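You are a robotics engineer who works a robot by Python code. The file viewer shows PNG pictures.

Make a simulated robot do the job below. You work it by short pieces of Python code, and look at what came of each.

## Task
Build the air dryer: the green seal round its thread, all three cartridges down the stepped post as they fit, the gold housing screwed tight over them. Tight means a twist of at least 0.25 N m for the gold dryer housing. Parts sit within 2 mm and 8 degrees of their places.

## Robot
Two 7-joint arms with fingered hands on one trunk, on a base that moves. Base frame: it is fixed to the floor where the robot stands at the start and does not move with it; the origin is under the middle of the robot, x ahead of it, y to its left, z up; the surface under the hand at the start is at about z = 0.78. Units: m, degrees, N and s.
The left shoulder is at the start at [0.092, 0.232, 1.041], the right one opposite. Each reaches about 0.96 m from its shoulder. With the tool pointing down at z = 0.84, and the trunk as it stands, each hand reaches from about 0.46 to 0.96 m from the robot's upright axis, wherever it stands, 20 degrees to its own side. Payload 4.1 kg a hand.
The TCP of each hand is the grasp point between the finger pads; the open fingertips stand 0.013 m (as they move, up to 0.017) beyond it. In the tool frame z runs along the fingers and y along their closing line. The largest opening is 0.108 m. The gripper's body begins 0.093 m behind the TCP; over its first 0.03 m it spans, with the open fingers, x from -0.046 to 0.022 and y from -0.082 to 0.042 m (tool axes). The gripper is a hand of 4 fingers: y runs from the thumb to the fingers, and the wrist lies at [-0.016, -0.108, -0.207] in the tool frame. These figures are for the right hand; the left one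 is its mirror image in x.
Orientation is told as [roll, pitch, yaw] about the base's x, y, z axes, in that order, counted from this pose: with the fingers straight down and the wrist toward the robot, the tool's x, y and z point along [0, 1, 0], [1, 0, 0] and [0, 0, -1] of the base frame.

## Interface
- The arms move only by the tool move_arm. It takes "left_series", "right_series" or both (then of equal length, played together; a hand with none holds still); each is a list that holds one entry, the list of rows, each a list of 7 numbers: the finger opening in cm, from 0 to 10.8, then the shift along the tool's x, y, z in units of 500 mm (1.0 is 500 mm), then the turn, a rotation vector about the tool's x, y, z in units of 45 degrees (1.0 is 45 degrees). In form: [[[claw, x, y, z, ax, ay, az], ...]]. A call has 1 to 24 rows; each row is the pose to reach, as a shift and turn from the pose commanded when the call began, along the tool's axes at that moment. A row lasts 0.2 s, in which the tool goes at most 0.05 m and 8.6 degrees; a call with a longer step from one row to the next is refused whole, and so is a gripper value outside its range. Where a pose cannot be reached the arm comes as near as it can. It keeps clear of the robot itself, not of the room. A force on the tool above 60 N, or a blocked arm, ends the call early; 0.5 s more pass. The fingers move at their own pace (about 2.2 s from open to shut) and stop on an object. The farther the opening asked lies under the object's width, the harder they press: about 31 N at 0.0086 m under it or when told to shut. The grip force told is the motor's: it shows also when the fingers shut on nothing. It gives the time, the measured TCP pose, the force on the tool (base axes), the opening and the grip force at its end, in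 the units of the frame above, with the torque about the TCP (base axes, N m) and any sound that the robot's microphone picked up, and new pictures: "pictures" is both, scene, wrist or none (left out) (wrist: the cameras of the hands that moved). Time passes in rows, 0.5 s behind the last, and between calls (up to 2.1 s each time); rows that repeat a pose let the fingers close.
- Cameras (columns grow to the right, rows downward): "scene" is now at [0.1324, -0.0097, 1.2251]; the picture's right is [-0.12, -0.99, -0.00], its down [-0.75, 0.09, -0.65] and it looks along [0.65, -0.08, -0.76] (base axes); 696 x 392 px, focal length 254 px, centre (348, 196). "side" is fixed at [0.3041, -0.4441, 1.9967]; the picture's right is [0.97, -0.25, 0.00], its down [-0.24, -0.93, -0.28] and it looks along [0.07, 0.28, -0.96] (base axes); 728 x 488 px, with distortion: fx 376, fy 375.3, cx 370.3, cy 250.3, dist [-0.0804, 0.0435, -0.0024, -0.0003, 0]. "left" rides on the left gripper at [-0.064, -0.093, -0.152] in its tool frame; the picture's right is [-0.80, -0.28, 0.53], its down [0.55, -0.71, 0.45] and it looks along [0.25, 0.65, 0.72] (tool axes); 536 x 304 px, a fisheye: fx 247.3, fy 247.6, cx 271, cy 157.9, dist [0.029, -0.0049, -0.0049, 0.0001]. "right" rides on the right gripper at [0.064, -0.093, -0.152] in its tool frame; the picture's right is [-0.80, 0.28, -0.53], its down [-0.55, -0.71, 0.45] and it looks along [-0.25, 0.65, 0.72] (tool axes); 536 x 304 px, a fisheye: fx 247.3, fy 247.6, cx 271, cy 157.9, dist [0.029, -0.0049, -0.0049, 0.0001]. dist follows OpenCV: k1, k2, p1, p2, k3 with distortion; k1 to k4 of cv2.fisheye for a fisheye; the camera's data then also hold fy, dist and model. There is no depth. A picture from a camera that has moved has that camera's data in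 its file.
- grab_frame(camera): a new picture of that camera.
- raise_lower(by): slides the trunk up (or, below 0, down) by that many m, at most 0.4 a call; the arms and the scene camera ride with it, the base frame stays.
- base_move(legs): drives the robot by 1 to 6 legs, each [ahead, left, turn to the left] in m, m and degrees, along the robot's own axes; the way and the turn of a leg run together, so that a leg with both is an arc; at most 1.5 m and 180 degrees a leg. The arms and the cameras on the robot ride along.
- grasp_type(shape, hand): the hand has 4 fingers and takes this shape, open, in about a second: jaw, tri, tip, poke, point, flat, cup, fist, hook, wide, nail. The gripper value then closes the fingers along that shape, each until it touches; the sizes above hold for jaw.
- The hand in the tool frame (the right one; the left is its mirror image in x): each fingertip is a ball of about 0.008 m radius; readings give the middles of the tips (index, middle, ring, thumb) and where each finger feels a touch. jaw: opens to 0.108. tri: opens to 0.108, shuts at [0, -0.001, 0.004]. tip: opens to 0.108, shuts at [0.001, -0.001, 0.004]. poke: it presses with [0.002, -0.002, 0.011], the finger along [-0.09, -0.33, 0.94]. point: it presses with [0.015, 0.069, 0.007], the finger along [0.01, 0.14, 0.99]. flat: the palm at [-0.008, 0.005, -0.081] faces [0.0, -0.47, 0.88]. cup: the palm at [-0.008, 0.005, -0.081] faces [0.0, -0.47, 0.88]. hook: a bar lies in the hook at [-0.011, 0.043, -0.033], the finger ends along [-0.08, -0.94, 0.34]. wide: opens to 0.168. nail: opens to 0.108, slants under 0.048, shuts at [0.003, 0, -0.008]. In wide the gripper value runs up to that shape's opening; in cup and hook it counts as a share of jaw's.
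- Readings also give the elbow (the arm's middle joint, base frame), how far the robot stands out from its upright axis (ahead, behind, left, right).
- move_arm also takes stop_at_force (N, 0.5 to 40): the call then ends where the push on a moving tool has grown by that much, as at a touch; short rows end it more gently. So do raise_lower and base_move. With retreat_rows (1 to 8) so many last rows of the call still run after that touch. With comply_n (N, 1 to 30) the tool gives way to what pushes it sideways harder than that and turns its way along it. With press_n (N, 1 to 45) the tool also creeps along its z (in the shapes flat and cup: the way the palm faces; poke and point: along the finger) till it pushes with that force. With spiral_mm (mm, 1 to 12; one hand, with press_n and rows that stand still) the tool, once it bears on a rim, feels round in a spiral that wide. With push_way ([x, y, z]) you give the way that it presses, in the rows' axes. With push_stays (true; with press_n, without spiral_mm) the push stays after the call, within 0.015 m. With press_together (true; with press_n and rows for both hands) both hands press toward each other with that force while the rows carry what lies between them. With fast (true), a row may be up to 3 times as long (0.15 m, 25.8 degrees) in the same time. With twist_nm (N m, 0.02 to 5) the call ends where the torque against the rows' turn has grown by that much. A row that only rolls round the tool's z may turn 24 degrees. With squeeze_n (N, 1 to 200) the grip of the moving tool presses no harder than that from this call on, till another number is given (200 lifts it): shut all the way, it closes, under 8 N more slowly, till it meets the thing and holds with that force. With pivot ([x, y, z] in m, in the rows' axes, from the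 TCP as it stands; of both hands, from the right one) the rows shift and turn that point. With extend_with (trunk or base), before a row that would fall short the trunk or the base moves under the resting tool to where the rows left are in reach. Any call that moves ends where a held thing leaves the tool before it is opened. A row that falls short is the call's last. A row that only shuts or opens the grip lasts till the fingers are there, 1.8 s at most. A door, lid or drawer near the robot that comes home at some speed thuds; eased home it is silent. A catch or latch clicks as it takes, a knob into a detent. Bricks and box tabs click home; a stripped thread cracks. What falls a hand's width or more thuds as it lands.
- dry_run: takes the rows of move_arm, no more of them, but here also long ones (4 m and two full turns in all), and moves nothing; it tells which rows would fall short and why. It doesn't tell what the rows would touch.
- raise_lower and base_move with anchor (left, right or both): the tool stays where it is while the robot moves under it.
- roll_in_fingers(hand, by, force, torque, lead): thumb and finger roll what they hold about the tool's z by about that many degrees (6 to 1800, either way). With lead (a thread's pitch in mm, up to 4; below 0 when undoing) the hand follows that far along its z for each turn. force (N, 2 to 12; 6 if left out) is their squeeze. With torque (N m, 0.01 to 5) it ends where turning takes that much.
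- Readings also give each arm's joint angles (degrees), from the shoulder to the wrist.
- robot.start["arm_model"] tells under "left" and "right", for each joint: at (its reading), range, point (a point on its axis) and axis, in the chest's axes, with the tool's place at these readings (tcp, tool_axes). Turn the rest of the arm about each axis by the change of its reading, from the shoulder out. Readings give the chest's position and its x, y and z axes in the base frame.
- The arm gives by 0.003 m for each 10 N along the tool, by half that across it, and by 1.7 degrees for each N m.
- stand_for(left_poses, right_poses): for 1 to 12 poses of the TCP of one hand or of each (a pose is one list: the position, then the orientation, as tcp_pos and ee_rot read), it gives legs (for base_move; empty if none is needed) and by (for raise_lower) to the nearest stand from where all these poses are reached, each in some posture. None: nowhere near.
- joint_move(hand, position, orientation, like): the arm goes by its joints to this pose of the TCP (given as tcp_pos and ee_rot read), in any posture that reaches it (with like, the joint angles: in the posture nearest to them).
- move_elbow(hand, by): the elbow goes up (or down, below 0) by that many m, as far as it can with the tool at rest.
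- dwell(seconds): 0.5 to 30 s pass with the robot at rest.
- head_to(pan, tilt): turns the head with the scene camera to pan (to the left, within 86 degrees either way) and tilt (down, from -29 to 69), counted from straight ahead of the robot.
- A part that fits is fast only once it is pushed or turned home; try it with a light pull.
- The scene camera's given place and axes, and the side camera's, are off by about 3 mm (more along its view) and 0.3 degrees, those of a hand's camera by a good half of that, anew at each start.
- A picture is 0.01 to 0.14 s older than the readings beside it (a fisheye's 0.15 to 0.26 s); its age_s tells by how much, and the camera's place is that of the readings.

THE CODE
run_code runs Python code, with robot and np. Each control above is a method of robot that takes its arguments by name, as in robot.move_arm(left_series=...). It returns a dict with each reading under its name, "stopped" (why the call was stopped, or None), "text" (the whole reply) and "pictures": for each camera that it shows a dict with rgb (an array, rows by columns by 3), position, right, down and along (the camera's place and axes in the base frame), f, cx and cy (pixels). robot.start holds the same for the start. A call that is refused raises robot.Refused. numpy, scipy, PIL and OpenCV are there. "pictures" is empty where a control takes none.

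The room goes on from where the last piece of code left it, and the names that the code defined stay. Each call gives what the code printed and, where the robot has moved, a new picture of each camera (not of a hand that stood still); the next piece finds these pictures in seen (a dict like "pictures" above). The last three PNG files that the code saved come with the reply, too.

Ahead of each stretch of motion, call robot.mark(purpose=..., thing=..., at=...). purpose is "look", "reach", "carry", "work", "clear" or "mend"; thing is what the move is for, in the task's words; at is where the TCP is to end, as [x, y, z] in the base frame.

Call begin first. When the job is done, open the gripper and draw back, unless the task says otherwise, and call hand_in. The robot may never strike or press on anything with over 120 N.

Request:
begin()

```text
The code runs in /workdir/runs/start0.
time: 0.0
left_tcp_pos: [0.5953, 0.1557, 1.185]
left_ee_rot: [0.0, 0.1, -0.1]
left_force: [0.1, 0.1, -0.3]
left_moment: [-0.01, -0.01, 0.01]
left_width: 0.1076
left_finger_force: 0.0
left_shape: jaw
left_fingertips: [[-0.0094, 0.0613, 0.0048], [0.0103, 0.0622, 0.004], [0.0279, 0.0623, 0.0006], [0.0073, -0.0613, 0.0022]]
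left_joint angles: [96.6, 53.7, -36.9, 107.9, 80.7, -115.5, 68.5]
left_elbow: [0.4072, 0.4189, 1.1649]
right_tcp_pos: [0.5966, -0.315, 1.0709]
right_ee_rot: [0.0, 0.1, 0.0]
right_force: [-0.6, 0.1, -0.1]
right_moment: [0.03, 0.01, -0.02]
right_width: 0.1079
right_finger_force: 0.1
right_shape: jaw
right_fingertips: [[0.0092, 0.0607, 0.0038], [-0.0101, 0.0619, 0.0038], [-0.028, 0.0621, 0.0002], [-0.0068, -0.0619, 0.0023]]
right_joint angles: [65.2, 64.3, -16.5, 119.3, 73.1, -111.9, 53.6]
right_elbow: [0.345, -0.5249, 1.0315]
trunk travel left (down, up): [-0.525, 0.415]
robot x, y, heading: [-0.0034, 0.0028, 0.0]
stands out: [0.678, 0.289, 0.496, 0.607]
chest position: [0.0041, -0.0006, 1.0176]
chest axes: [[1.0, 0.0, -0.0042], [0.0, 1.0, 0.0006], [0.0042, -0.0006, 1.0]]
head pan, tilt: [-6.6, 49.1]
at 0 s; pictures: scene, right, left, side
```

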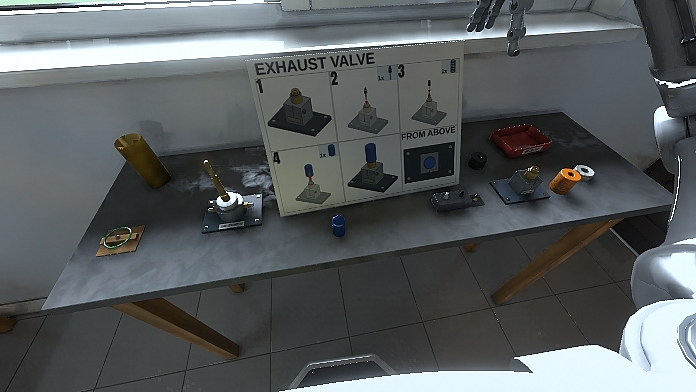

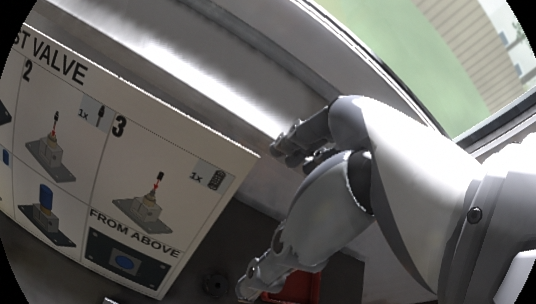

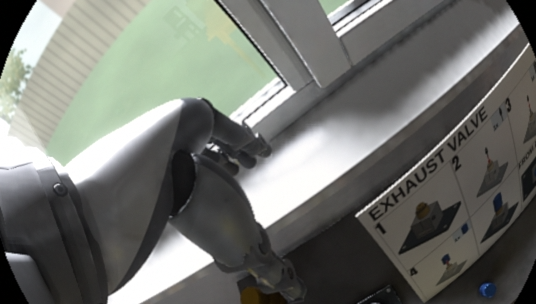

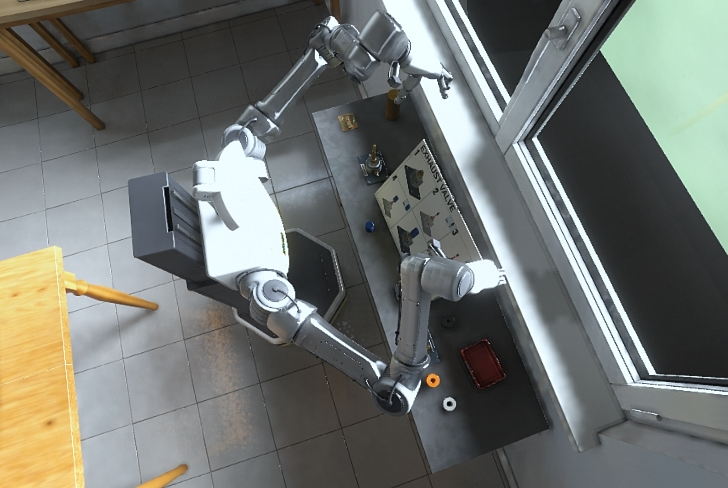

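```python
import numpy as np, cv2
from PIL import Image
S=robot.start
print(S.keys())
for k,v in S['pictures'].items():
    print(k,{a:(b if a!='rgb' else b.shape) for a,b in v.items()})
print(S['arm_model'])
def crop(pic,x0,y0,x1,y1,s,name):
    im=pic['rgb'][y0:y1,x0:x1]
    im=cv2.resize(im,None,fx=s,fy=s,interpolation=cv2.INTER_CUBIC)
    Image.fromarray(im).save(name)
sc=S['pictures']['scene']
crop(sc,80,110,300,270,5,'a.png')
crop(sc,410,100,630,230,5,'b.png')
crop(S['pictures']['side'],300,70,560,440,3,'c.png')
```

```text
dict_keys(['stopped', 'text', 'time', 'left_tcp_pos', 'left_ee_rot', 'left_force', 'left_moment', 'left_width', 'left_finger_force', 'left_shape', 'left_fingertips', 'left_joint angles', 'left_elbow', 'right_tcp_pos', 'right_ee_rot', 'right_force', 'right_moment', 'right_width', 'right_finger_force', 'right_shape', 'right_fingertips', 'right_joint angles', 'right_elbow', 'trunk travel left (down, up)', 'robot x, y, heading', 'stands out', 'chest position', 'chest axes', 'head pan, tilt', 'pictures', 'arm_model'])
scene {'position': array([ 0.1324, -0.0097,  1.2251]), 'right': array([-1.155e-01, -9.933e-01, -1.000e-04]), 'down': array([-0.7541,  0.0878, -0.6509]), 'along': array([ 0.6466, -0.0751, -0.7591]), 'f': 254.1, 'cx': 348.0, 'cy': 196.0, 'age_s': 0.021, 'rgb': (392, 696, 3)}
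right {'position': array([ 0.5043, -0.251 ,  1.2219]), 'right': array([ 0.2844, -0.7977,  0.5319]), 'down': array([-0.7057, -0.5497, -0.447 ]), 'along': array([ 0.6489, -0.2482, -0.7192]), 'f': 247.3, 'cx': 271.0, 'cy': 157.9, 'fy': 247.6, 'dist': array([ 0.029 , -0.0049, -0.0049,  0.0001]), 'model': 'fisheye', 'age_s': 0.197, 'rgb': (304, 536, 3)}
left {'position': array([0.5032, 0.0907, 1.3357]), 'right': array([-0.282 , -0.798 , -0.5327]), 'down': array([-0.7067,  0.5482, -0.4471]), 'along': array([ 0.6489,  0.2503, -0.7185]), 'f': 247.3, 'cx': 271.0, 'cy': 157.9, 'fy': 247.6, 'dist': array([ 0.029 , -0.0049, -0.0049,  0.0001]), 'model': 'fisheye', 'age_s': 0.164, 'rgb': (304, 536, 3)}
side {'position': array([ 0.3041, -0.4441,  1.9967]), 'right': array([ 0.9688, -0.2478,  0.    ]), 'down': array([-0.2376, -0.9288, -0.2844]), 'along': array([ 0.0705,  0.2755, -0.9587]), 'f': 376.0, 'cx': 370.3, 'cy': 250.3, 'fy': 375.3, 'dist': array([-0.0804,  0.0435, -0.0024, -0.0003,  0.    ]), 'model': 'radial', 'age_s': 0.084, 'rgb': (488, 728, 3)}
{'left': {'at': [96.63, 53.74, -36.9, 107.93, 80.67, -115.45, 68.47], 'range': [[-66.0, 170.0], [-23.0, 147.0], [-147.0, 147.0], [2.0, 144.0], [-164.0, 164.0], [-115.0, 115.0], [-172.0, 172.0]], 'point': [[0.0657, 0.1663, 0.0005], [0.0872, 0.2327, 0.0237], [0.1788, 0.295, 0.0544], [0.4006, 0.4178, 0.1469], [0.4272, 0.3385, 0.2186], [0.4759, 0.1739, 0.3774], [0.5093, 0.1739, 0.3337]], 'axis': [[0.0012, -0.9555, -0.2949], [-0.1194, -0.293, 0.9486], [-0.7969, -0.5417, -0.2675], [0.5453, -0.4542, -0.7045], [-0.0021, 0.8397, -0.543], [-0.7388, -0.3673, -0.5651], [-0.6077, 0.0003, 0.7942]], 'slides': [False, False, False, False, False, False, False], 'tcp': [0.5856, 0.1577, 0.1712], 'tool_axes': [[-0.0001, 1.0, -0.0004], [1.0, 0.0001, 0.0073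], [0.0073, -0.0004, -1.0]]}, 'right': {'at': [65.24, 64.32, -16.49, 119.29, 73.12, -111.94, 53.55], 'range': [[-66.0, 170.0], [-23.0, 147.0], [-147.0, 147.0], [2.0, 144.0], [-164.0, 164.0], [-115.0, 115.0], [-172.0, 172.0]], 'point': [[0.0657, -0.165, 0.0007], [0.0854, -0.2349, 0.0129], [0.1564, -0.325, 0.0068], [0.3406, -0.5221, 0.0146], [0.3889, -0.4583, 0.0905], [0.4777, -0.3293, 0.264], [0.5111, -0.3293, 0.2203]], 'axis': [[-0.0012, -0.9552, 0.2961], [-0.4152, -0.2689, -0.8691], [0.618, -0.7844, -0.0525], [-0.5223, -0.4596, 0.7184], [0.2103, 0.747, 0.6307], [0.6392, -0.5932, 0.4895], [0.6076, -0.0005, -0.7942]], 'slides': [False, False, False, False, False, False, False], 'tcp': [0.5874, -0.3133, 0.0578], 'tool_axes': [[-0.0006, 1.0, -0.0011], [1.0, 0.0006, 0.0073], [0.0073, -0.0011, -1.0]]}}
at 0 s; pictures: a.png, b.png, c.png
```

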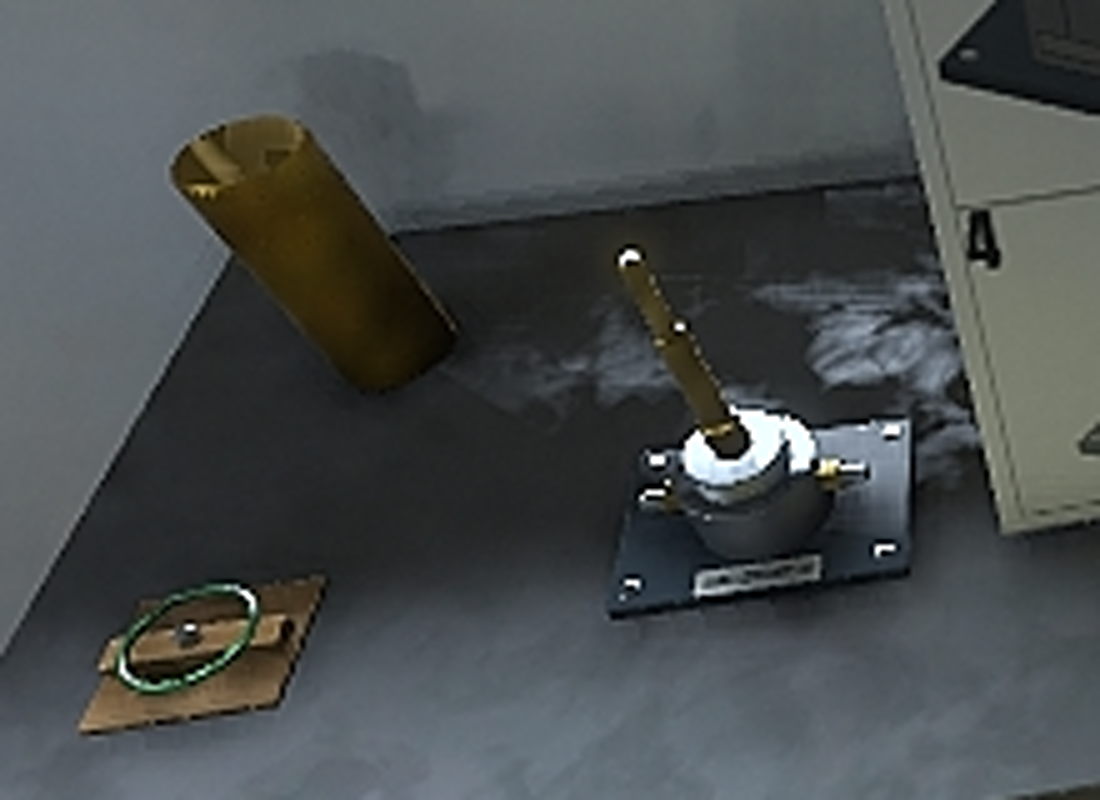

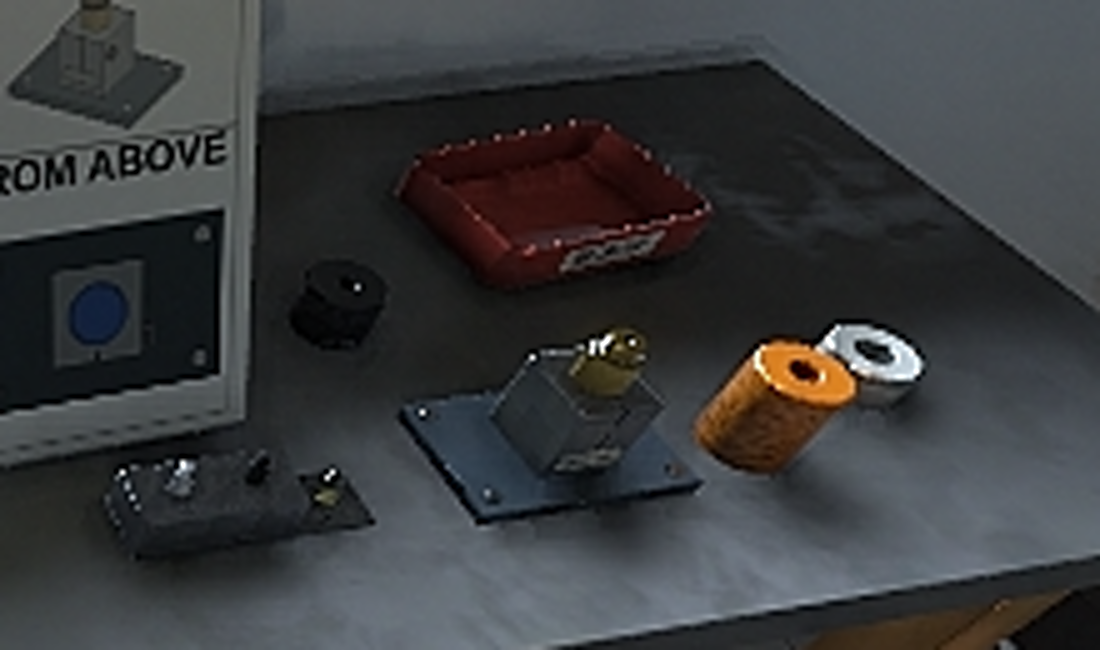

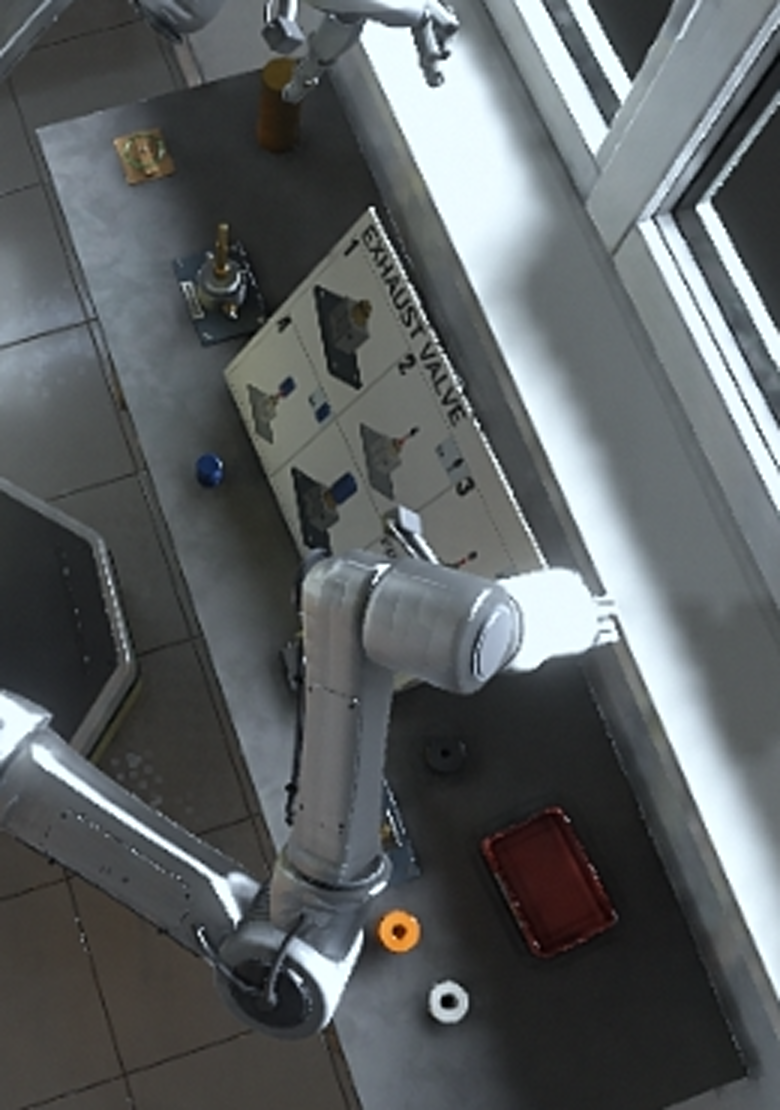

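```python
from scipy.spatial.transform import Rotation as Rot
def ray(pic,u,v):
    fx=pic['f']; fy=pic.get('fy',fx)
    m=pic.get('model')
    K=np.array([[fx,0,pic['cx']],[0,fy,pic['cy']],[0,0,1.]])
    p=np.array([[[u,v]]],float)
    if m=='fisheye': x,y=cv2.fisheye.undistortPoints(p,K,np.array(pic['dist'],float))[0,0]
    elif m=='radial': x,y=cv2.undistortPoints(p,K,np.array(pic['dist'],float))[0,0]
    else: x,y=(u-pic['cx'])/fx,(v-pic['cy'])/fy
    d=x*np.array(pic['right'])+y*np.array(pic['down'])+np.array(pic['along'])
    return np.array(pic['position']),d/np.linalg.norm(d)
def proj(pic,P):
    P=np.atleast_2d(np.array(P,float))-np.array(pic['position'])
    C=np.stack([P@pic['right'],P@pic['down'],P@pic['along']],1)
    fx=pic['f']; fy=pic.get('fy',fx); m=pic.get('model')
    if m=='fisheye':
        r=np.hypot(C[:,0],C[:,1]); th=np.arctan2(r,C[:,2]); k=pic['dist']
        td=th*(1+k[0]*th**2+k[1]*th**4+k[2]*th**6+k[3]*th**8)
        s=td/np.maximum(r,1e-9); x=C[:,0]*s; y=C[:,1]*s
    else:
        x=C[:,0]/C[:,2]; y=C[:,1]/C[:,2]
        if m=='radial':
            k1,k2,p1,p2,k3=pic['dist']; r2=x*x+y*y; f=1+k1*r2+k2*r2**2+k3*r2**3
            x,y=x*f+2*p1*x*y+p2*(r2+2*x*x), y*f+p1*(r2+2*y*y)+2*p2*x*y
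    return np.stack([fx*x+pic['cx'],fy*y+pic['cy']],1)
def onz(pic,u,v,z):
    o,d=ray(pic,u,v); return o+d*(z-o[2])/d[2]
def tri(*obs):
    A=np.zeros((3,3));b=np.zeros(3);R=[]
    for pic,u,v in obs:
        o,d=ray(pic,u,v);M=np.eye(3)-np.outer(d,d);A+=M;b+=M@o;R.append((o,M))
    P=np.linalg.solve(A,b)
    return P,[round(float(np.linalg.norm(M@(P-o))),4) for o,M in R]
np.set_printoptions(precision=4,suppress=True)
def zoom(pic,x0,y0,x1,y1,s,name,gamma=1.0,pts=None,grid=10,rgb=None):
    im=(pic['rgb'] if rgb is None else rgb)[y0:y1,x0:x1]
    im=(255*(im/255.)**gamma).astype(np.uint8)
    im=cv2.resize(im,None,fx=s,fy=s,interpolation=cv2.INTER_CUBIC)
    im=np.ascontiguousarray(im)
    if grid:
        for x in range((x0//grid+1)*grid,x1,grid):
            X=int((x-x0+.5)*s); cv2.line(im,(X,0),(X,8),(255,255,0),1); cv2.putText(im,str(x),(X-12,20),0,0.38,(255,255,0),1)
        for y in range((y0//grid+1)*grid,y1,grid):
            Y=int((y-y0+.5)*s); cv2.line(im,(0,Y),(8,Y),(255,255,0),1); cv2.putText(im,str(y),(10,Y+4),0,0.38,(255,255,0),1)
    if pts is not None:
        for p in pts:
            cv2.circle(im,(int((p[0]-x0+.5)*s),int((p[1]-y0+.5)*s)),1,(255,0,255),-1)
    if name: Image.fromarray(im).save(name)
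    return im
sd=S['pictures']['side']
def stack(cam,n=8):
    ps=[robot.grab_frame(cam) for i in range(n)]
    return ps
g=robot.grab_frame('scene'); print(type(g), g.keys())
zoom(sd,325,80,415,195,9,'a.png',0.7)
zoom(sd,410,300,480,420,9,'b.png',0.7)
zoom(sc,90,120,270,265,6,'c.png',0.7)
```

```text
Traceback (most recent call last):
  File "code2", line 55, in <module>
    g=robot.grab_frame('scene'); print(type(g), g.keys())
TypeError: Robot.__getattr__.<locals>.call() takes 0 positional arguments but 1 was given
at 0 s; pictures: none, as the robot has not moved
```

```python
g=robot.grab_frame(camera='scene'); print(type(g), g.keys())
zoom(sd,325,80,415,195,9,'a.png',0.7)
zoom(sd,410,300,480,420,9,'b.png',0.7)
zoom(sc,90,120,270,265,6,'c.png',0.7)
```

```text
<class 'dict'> dict_keys(['stopped', 'text', 'taken', 'pictures'])
at 0 s; pictures: a.png, b.png, c.png
```

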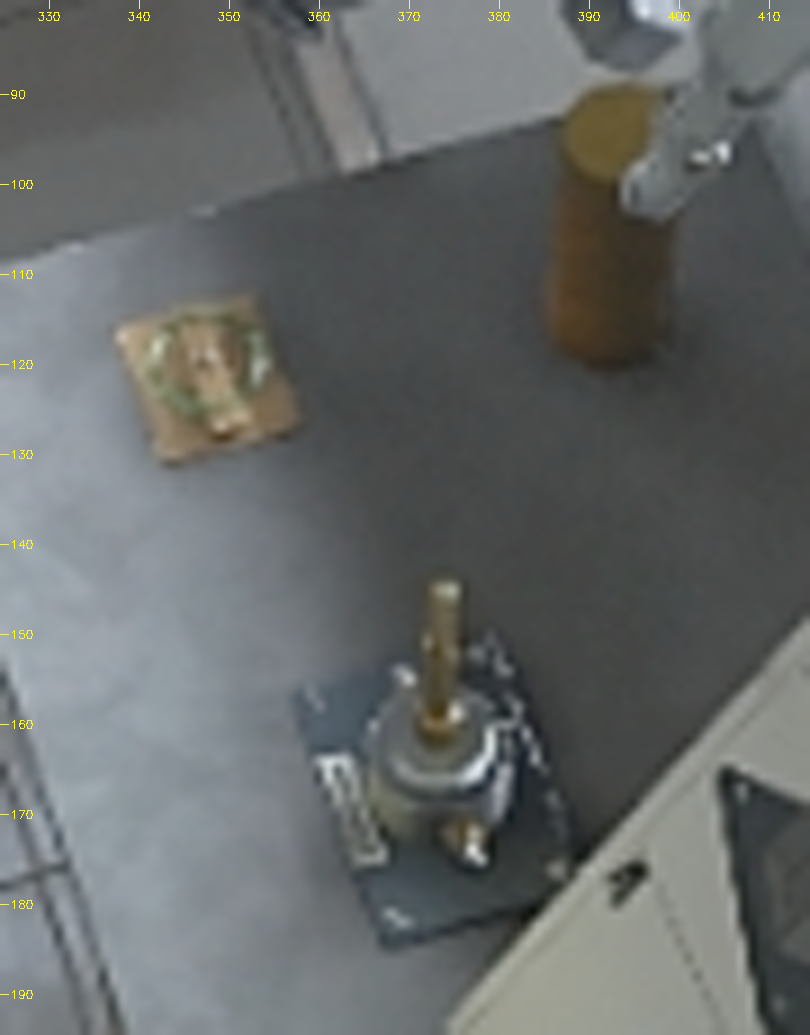

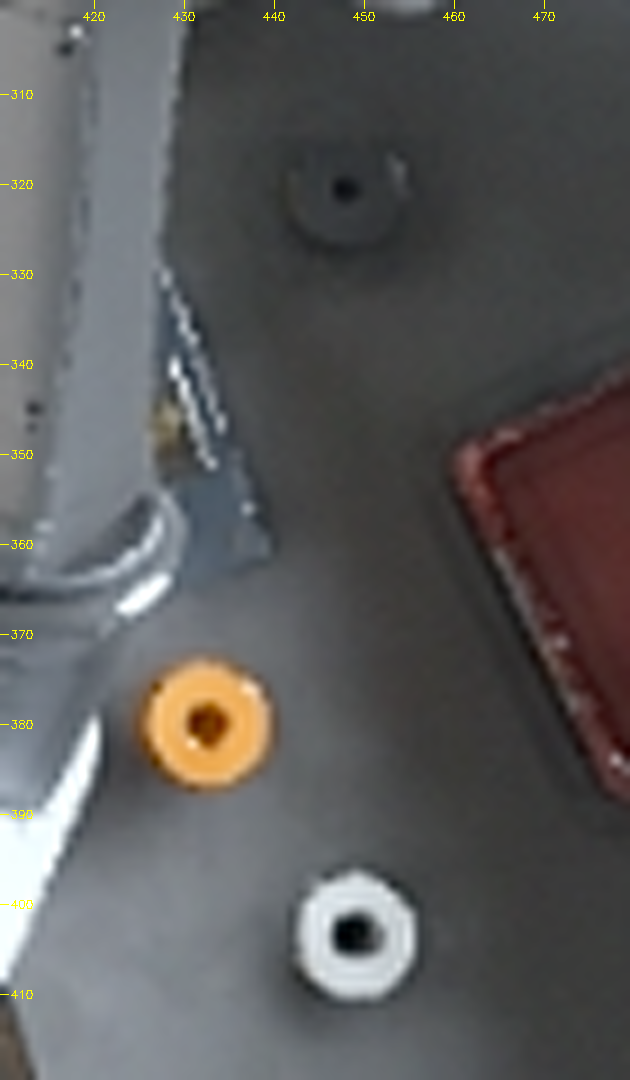

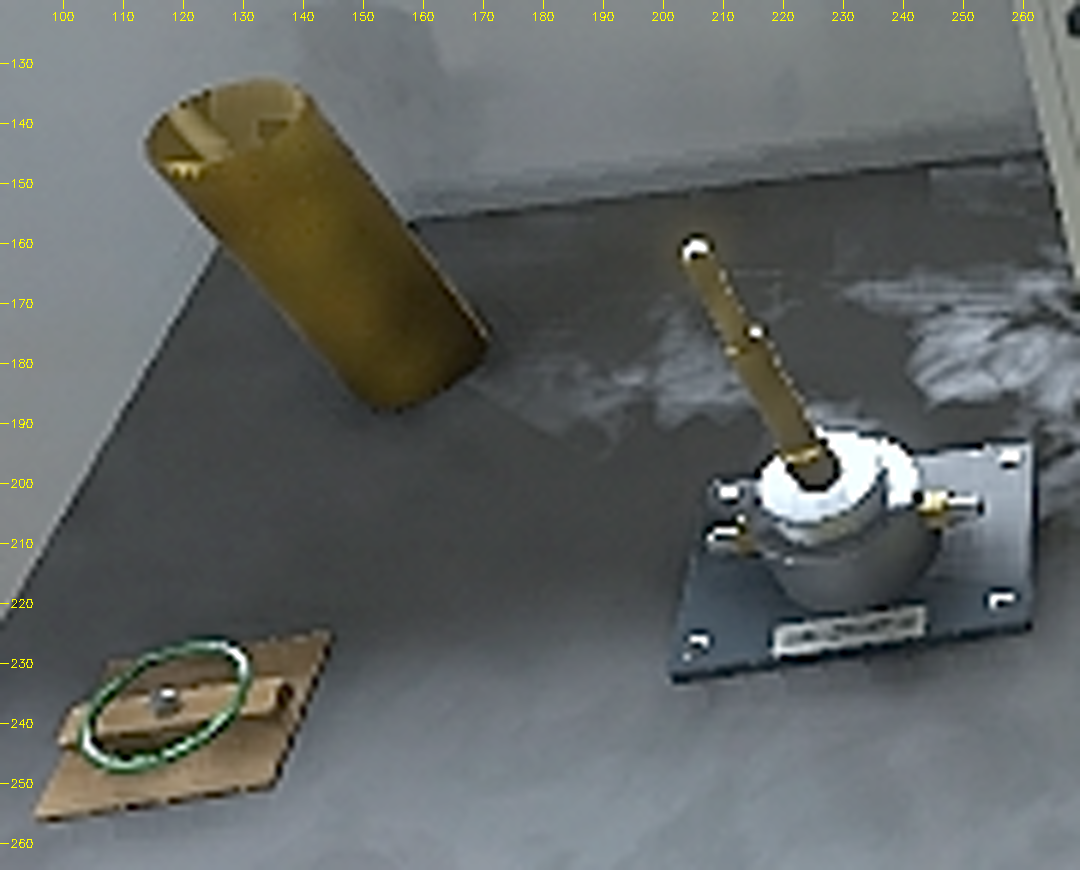

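```python
print(g['text'], g['taken'])
zoom(sc,460,140,610,205,7,'a.png',0.6)
pts={
'post top':((205.5,160.7),(374,145)),
'house top':((127.3,140.7),(392.7,94.3)),
'seal pin':((117.3,236),(347.5,119.3)),
'board FL':((95.7,255.5),(337.3,116.3)),
'board FR':((135,250),(342.8,131.2)),
'board BR':((144.5,225),(358.3,127)),
'plate FL':((201.5,232.3),(357,156.6)),
'plate FR':((261,223.5),(367.2,184.6)),
'orange':((570.7,173.8),(432.6,380)),
'white':((584.3,169.8),(449.1,403.4)),
'black':((478.7,156.3),(448,320.6)),
}
for k,(a,b) in pts.items(): print(k,*tri((sc,*a),(sd,*b)))
```

```text
taken 
post top [0.4807 0.194  0.9414] [0.0036, 0.0036]
house top [0.6014 0.392  0.9091] [0.0058, 0.0058]
seal pin [0.4365 0.401  0.8116] [0.0056, 0.0056]
board FL [0.4041 0.4311 0.8011] [0.0057, 0.0057]
board FR [0.4086 0.3635 0.8007] [0.0048, 0.0048]
board BR [0.4684 0.3703 0.7972] [0.0039, 0.0039]
plate FL [0.4325 0.2462 0.8045] [0.0035, 0.0035]
plate FR [0.4402 0.1316 0.8041] [0.0019, 0.0019]
orange [ 0.4714 -0.5435  0.8326] [0.0028, 0.0028]
white [ 0.5045 -0.6237  0.8043] [0.0032, 0.0032]
black [ 0.5714 -0.386   0.8138] [0.0022, 0.0022]
at 0 s; pictures: a.png
```

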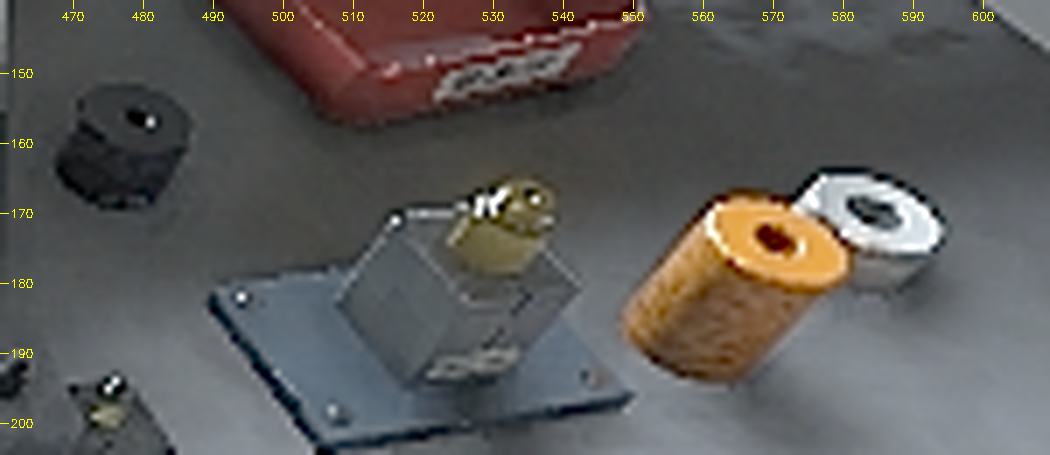

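```python
L0=S['pictures']['left']; R0=S['pictures']['right']
zoom(sc,230,0,540,250,4,'a.png',0.7,grid=20)
zoom(L0,220,140,536,304,4,'b.png',0.7,grid=20)
zoom(R0,0,0,350,304,3,'c.png',0.7,grid=20)
```

```text
at 0 s; pictures: a.png, b.png, c.png
```

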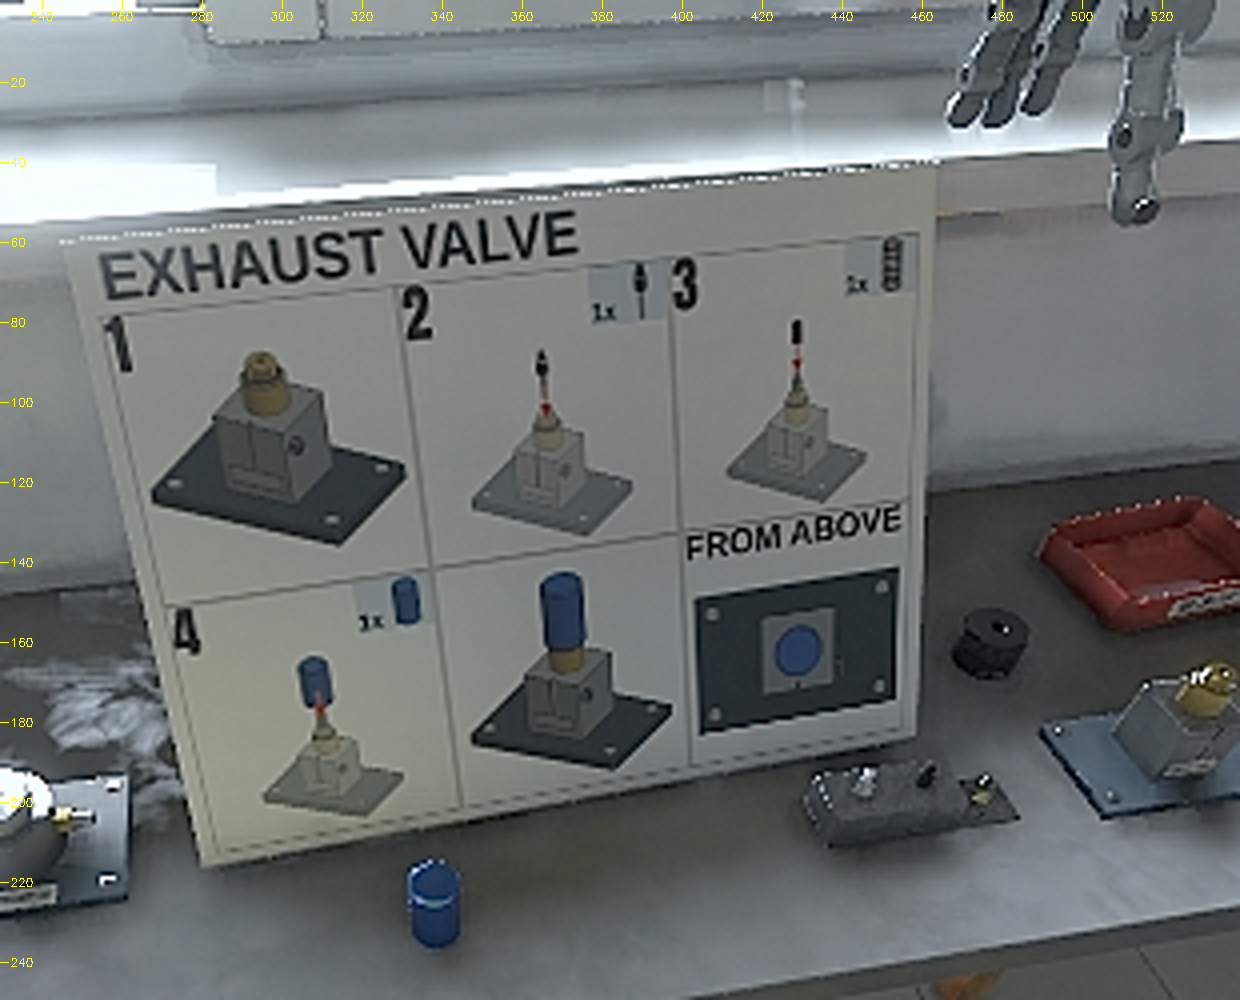

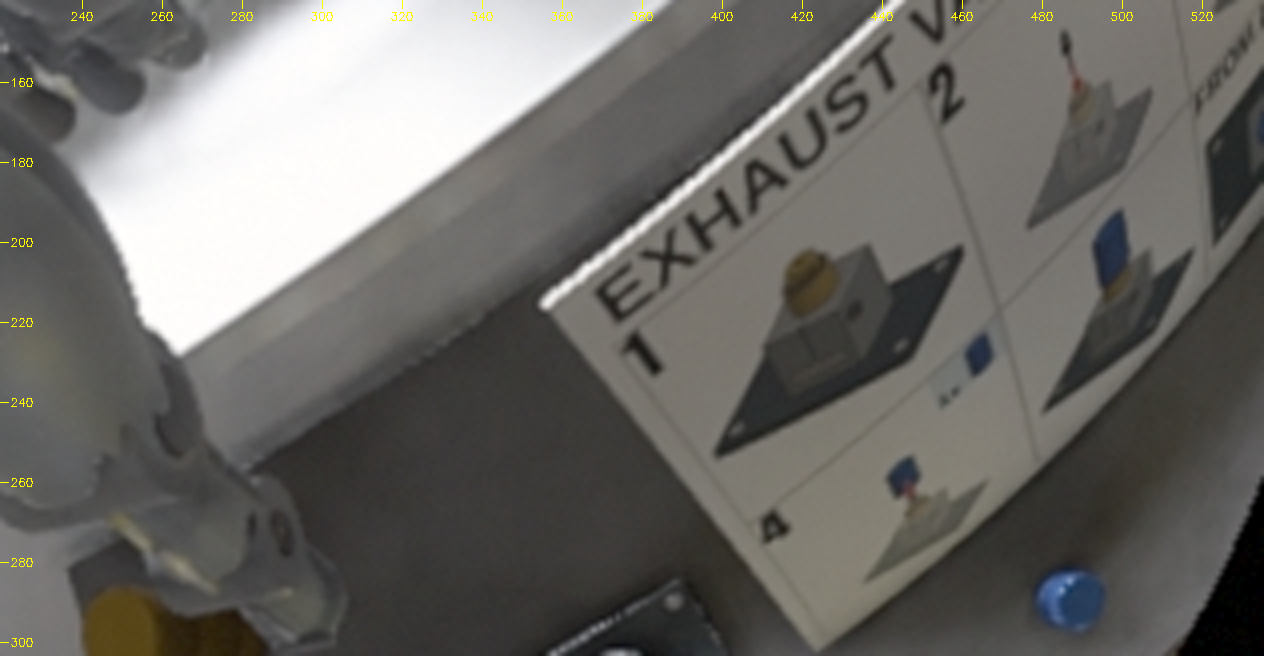

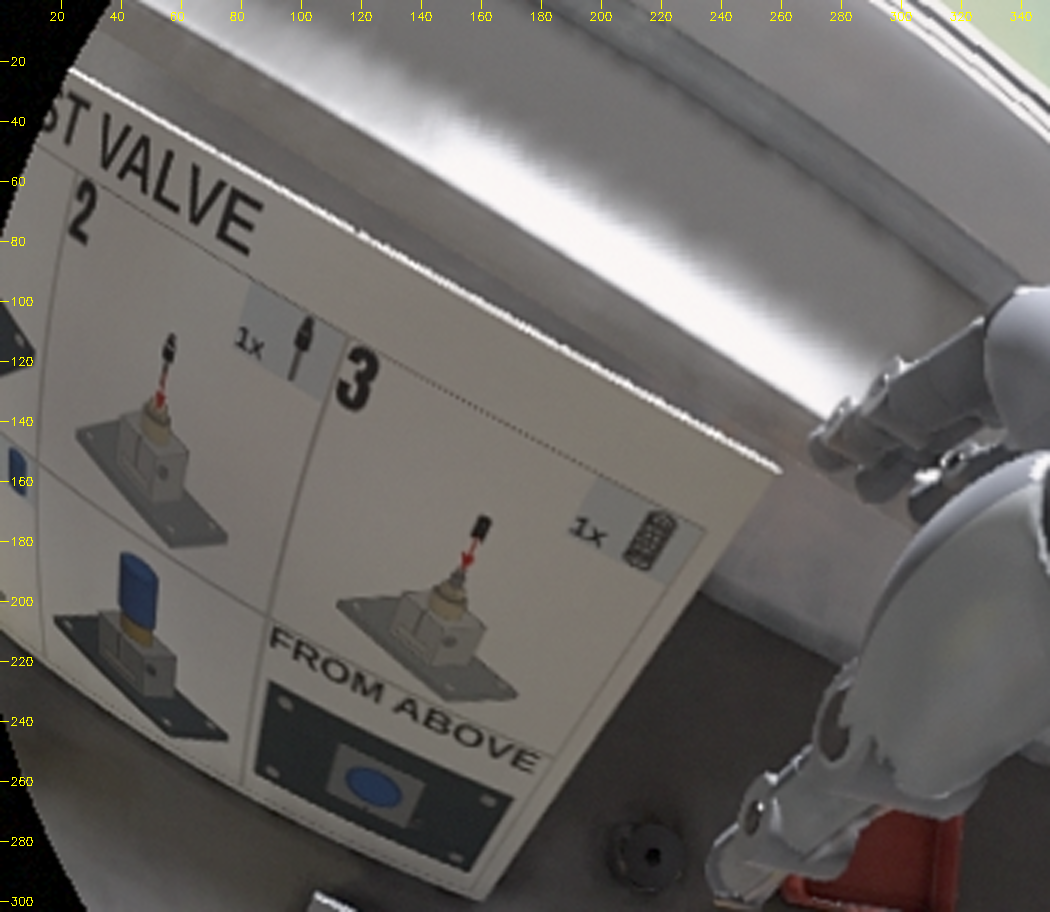

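```python
zoom(sd,300,60,520,300,5,'a.png',0.8,grid=20)
zoom(sd,380,260,570,488,5,'b.png',0.8,grid=20)
```

```text
at 0 s; pictures: a.png, b.png
```

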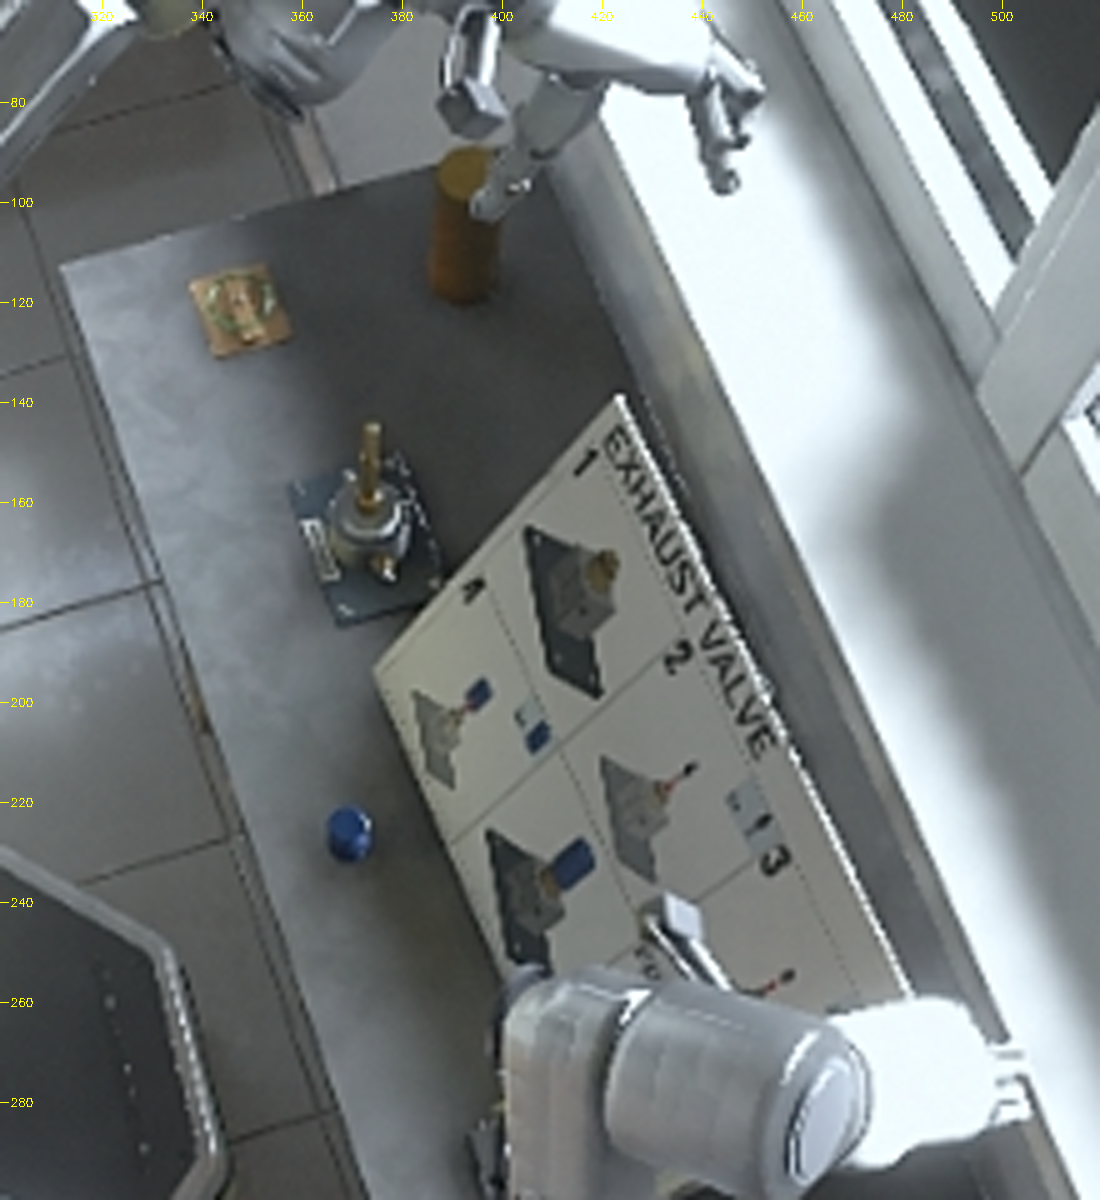

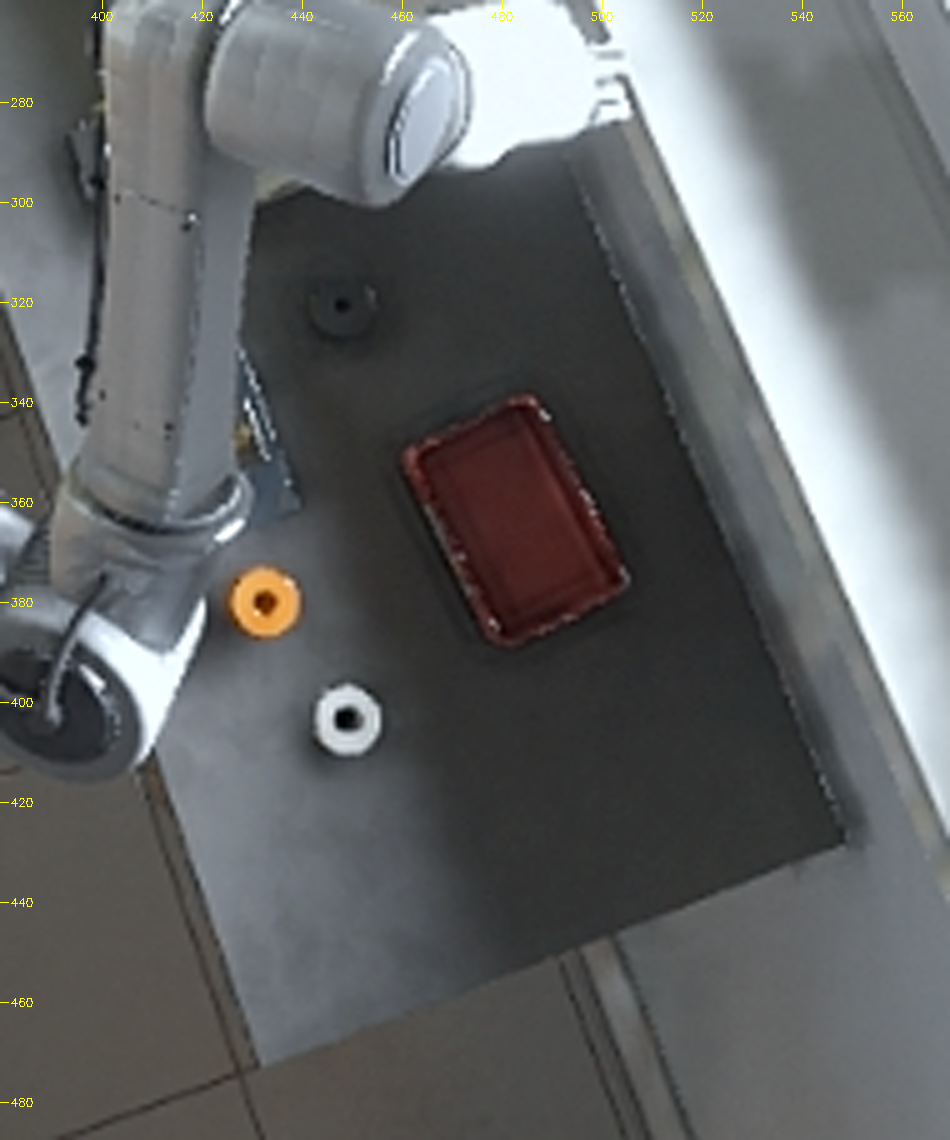

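```python
from scipy.optimize import least_squares
CAMS=['scene','side','left','right']
CAL={c:np.zeros(6) for c in CAMS}
SIG={'scene':(0.003,0.3),'side':(0.003,0.3),'left':(0.0018,0.18),'right':(0.0018,0.18)}
def cor(pic,cam,cal=None):
    c=(CAL if cal is None else cal)[cam]
    M=np.stack([pic['right'],pic['down'],pic['along']],1)
    U,_,Vt=np.linalg.svd(M); M=U@Vt
    M2=M@Rot.from_rotvec(c[3:]).as_matrix()
    q=dict(pic); q['position']=np.array(pic['position'])+M@c[:3]
    q['right'],q['down'],q['along']=M2.T
    return q
PIC={'sc0':(sc,'scene'),'sd0':(sd,'side'),'L0':(L0,'left'),'R0':(R0,'right')}
OBS={
'TL':{'sc0':(244.5,60.2),'L0':(354.8,215.5),'sd0':(423.3,138.7)},
'TR':{'sc0':(464.5,40.3),'R0':(260.2,156.5)},
'BL':{'sc0':(279.8,216.3),'L0':(424.5,302.5),'sd0':(373.9,193.9)},
'BR':{'sc0':(458.3,183.8),'R0':(159.8,300.2)},
'p1l':{'sc0':(267.5,123),'L0':(398.3,253.5),'sd0':(404.7,164.7)},
'p1r':{'sc0':(331,116),'L0':(460.3,201),'sd0':(419.5,198.9)},
'x1':{'sc0':(337.5,141.8),'L0':(469.5,216.5),'R0':(11.5,152.8),'sd0':(411.1,208.3)},
'x2':{'sc0':(399.5,132.8),'R0':(89.8,205.2)},
'bc':{'sc0':(429,162),'R0':(124.2,261.8)},
'cap':{'sc0':(338,220.5),'L0':(488.5,290),'sd0':(369.1,224.7)},
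'p2':{'sc0':(365,91),'L0':(486,150.5),'R0':(55.8,116.2),'sd0':(437.5,213.3)},
'p3':{'sc0':(428.8,82.5),'R0':(160.2,175.5),'sd0':(456.9,254.5)},
'black':{'sc0':(479.6,156.4),'R0':(217.2,284.8),'sd0':(447.9,320.5)},
'orange':{'sc0':(570.2,173.4),'sd0':(432.6,380)},
'white':{'sc0':(584.1,169.5),'sd0':(449.1,403.4)},
'house':{'sc0':(127.3,140.7),'sd0':(392.7,94.3),'L0':(250.3,297)},
'post':{'sc0':(205.5,160.7),'sd0':(374,145)},
'pin':{'sc0':(117.3,236),'sd0':(347.5,119.3)},
'bFL':{'sc0':(95.7,255.5),'sd0':(337.3,116.3)},
'bFR':{'sc0':(135,250),'sd0':(342.8,131.2)},
'bBR':{'sc0':(144.5,225),'sd0':(358.3,127)},
'pFL':{'sc0':(201.5,232.3),'sd0':(357,156.6)},
'pFR':{'sc0':(261,223.5),'sd0':(367.2,184.6)},
'tFL':{'sc0':(42.5,309),'sd0':(311.5,112.7)},
'tBR':{'sc0':(562,111.7),'sd0':(548.9,428.1)},
}
def BA(level=[('tFL','tBR'),('BL','BR'),('TL','TR'),('bFL','bFR'),('bFR','bBR'),('pFL','pFR')],verbose=True,extra=None):
    names=list(OBS)
    P0=[tri(*[(cor(*PIC[k]),*uv) for k,uv in OBS[n].items()])[0] for n in names]
    x0=np.concatenate([CAL[c] for c in CAMS]+P0)
    def un(x): return {c:x[6*i:6*i+6] for i,c in enumerate(CAMS)},{n:x[24+3*i:27+3*i] for i,n in enumerate(names)}
    def f(x,det=False):
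        cal,P=un(x); r=[];D={}
        pc={k:cor(p,c,cal) for k,(p,c) in PIC.items()}
        for n in names:
            for k,uv in OBS[n].items():
                e=(proj(pc[k],P[n])[0]-uv); r+=list(e/0.5); D[n,k]=e
        for c in CAMS: r+=list(cal[c][:3]/(SIG[c][0]*np.array([1,1,1.5])))+list(cal[c][3:]/np.radians(SIG[c][1]))
        for a,b in level: r.append((P[a][2]-P[b][2])/0.001)
        if extra: r+=list(extra(cal,P,pc))
        return D if det else np.array(r)
    s=least_squares(f,x0,loss='soft_l1',x_scale=0.003)
    cal,P=un(s.x); CAL.update(cal); D=f(s.x,True)
    if verbose:
        for c in CAMS: print(c,cal[c][:3]*1000,np.degrees(cal[c][3:]))
        for n in names: print(n,P[n],{k:round(float(np.linalg.norm(D[n,k])),1) for k in OBS[n]})
    return P
PT=BA()
```

```text
scene [-2.156   2.9914 -5.9285] [-0.2911  0.0501 -0.0938]
side [0.2636 0.0993 1.7938] [-0.1084  0.1778  0.0242]
left [ 0.5839 -0.7618 -1.2858] [-0.0638 -0.1077 -0.0049]
right [ 0.0223 -0.6672  1.2121] [-0.0163  0.0711  0.027 ]
TL [0.611  0.1186 1.0428] {'sc0': 0.2, 'L0': 0.2, 'sd0': 0.3}
TR [ 0.6601 -0.302   1.0429] {'sc0': 0.2, 'R0': 0.1}
BL [0.4594 0.099  0.785 ] {'sc0': 0.8, 'L0': 0.4, 'sd0': 0.4}
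BR [ 0.5081 -0.3165  0.7849] {'sc0': 0.1, 'R0': 0.0}
p1l [0.5559 0.0965 0.9512] {'sc0': 0.4, 'L0': 0.4, 'sd0': 0.4}
p1r [ 0.5695 -0.0247  0.9488] {'sc0': 0.2, 'L0': 0.2, 'sd0': 0.3}
x1 [ 0.5455 -0.0341  0.9061] {'sc0': 0.7, 'L0': 0.6, 'R0': 0.2, 'sd0': 0.4}
x2 [ 0.5621 -0.1683  0.9031] {'sc0': 0.3, 'R0': 0.2}
bc [ 0.532  -0.2386  0.8404] {'sc0': 0.2, 'R0': 0.1}
cap [ 0.4123 -0.0203  0.8165] {'sc0': 0.3, 'L0': 0.5, 'sd0': 0.2}
p2 [ 0.598  -0.0954  0.982 ] {'sc0': 0.2, 'L0': 0.2, 'R0': 0.1, 'sd0': 0.2}
p3 [ 0.6143 -0.2294  0.9833] {'sc0': 0.2, 'R0': 0.2, 'sd0': 0.4}
black [ 0.5733 -0.3901  0.8072] {'sc0': 0.4, 'R0': 0.2, 'sd0': 0.2}
orange [ 0.4728 -0.5478  0.8278] {'sc0': 0.1, 'sd0': 0.1}
white [ 0.5056 -0.6285  0.7998] {'sc0': 0.1, 'sd0': 0.2}
house [0.61   0.4023 0.8957] {'sc0': 0.2, 'sd0': 0.9, 'L0': 0.8}
post [0.4858 0.2008 0.9298] {'sc0': 0.0, 'sd0': 0.0}
pin [0.4409 0.4139 0.7941] {'sc0': 0.1, 'sd0': 0.2}
bFL [0.4087 0.4469 0.7813] {'sc0': 0.1, 'sd0': 0.2}
bFR [0.4129 0.3774 0.7811] {'sc0': 0.0, 'sd0': 0.1}
bBR [0.4724 0.3822 0.781 ] {'sc0': 0.2, 'sd0': 0.5}
pFL [0.4385 0.2578 0.7832] {'sc0': 0.0, 'sd0': 0.0}
pFR [0.4467 0.1394 0.7832] {'sc0': 0.0, 'sd0': 0.0}
tFL [0.3166 0.4888 0.7772] {'sc0': 0.1, 'sd0': 0.4}
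tBR [ 0.7835 -0.7822  0.7772] {'sc0': 0.0, 'sd0': 0.0}
at 0 s; pictures: none, as the robot has not moved
```

```python
def circ(c,r,z=None,n=48):
    a=np.linspace(0,2*np.pi,n,endpoint=False)
    return np.stack([c[0]+r*np.cos(a),c[1]+r*np.sin(a),np.full(n,c[2] if z is None else z)],1)
def show(pic,cam,circs,name,s=10,pad=12,gamma=0.7,both=True,box=None):
    q=cor(pic,cam); uv=proj(q,np.concatenate(circs))
    H,W=pic['rgb'].shape[:2]
    x0,y0=np.maximum(uv.min(0)-pad,0).astype(int); x1,y1=np.minimum(uv.max(0)+pad,[W,H]).astype(int)
    if box: x0,y0,x1,y1=box
    a=zoom(pic,x0,y0,x1,y1,s,None,gamma,pts=uv)
    if both: a=np.concatenate([zoom(pic,x0,y0,x1,y1,s,None,gamma),a],1)
    if name: Image.fromarray(a).save(name)
    return a
p=PT['post']
show(sc,'scene',[circ(p,.005,.93),circ(p,.0065,.895),circ(p,.008,.845),circ(p,.02,.83),circ(p,.02,.818),circ(p,.029,.818),circ(p,.029,.784)],'a.png',s=11,pad=10)
show(sc,'scene',[circ(PT['house'],.025),circ(PT['house'],.025,.778),circ(PT['pin'],.024,.79)],'b.png',s=6,pad=8)
show(sc,'scene',[circ(PT[k],.021,z) for k in('white','orange','black') for z in (None,.778)],'c.png',s=8,pad=6,both=False)
```

```text
at 0 s; pictures: a.png, b.png, c.png
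```

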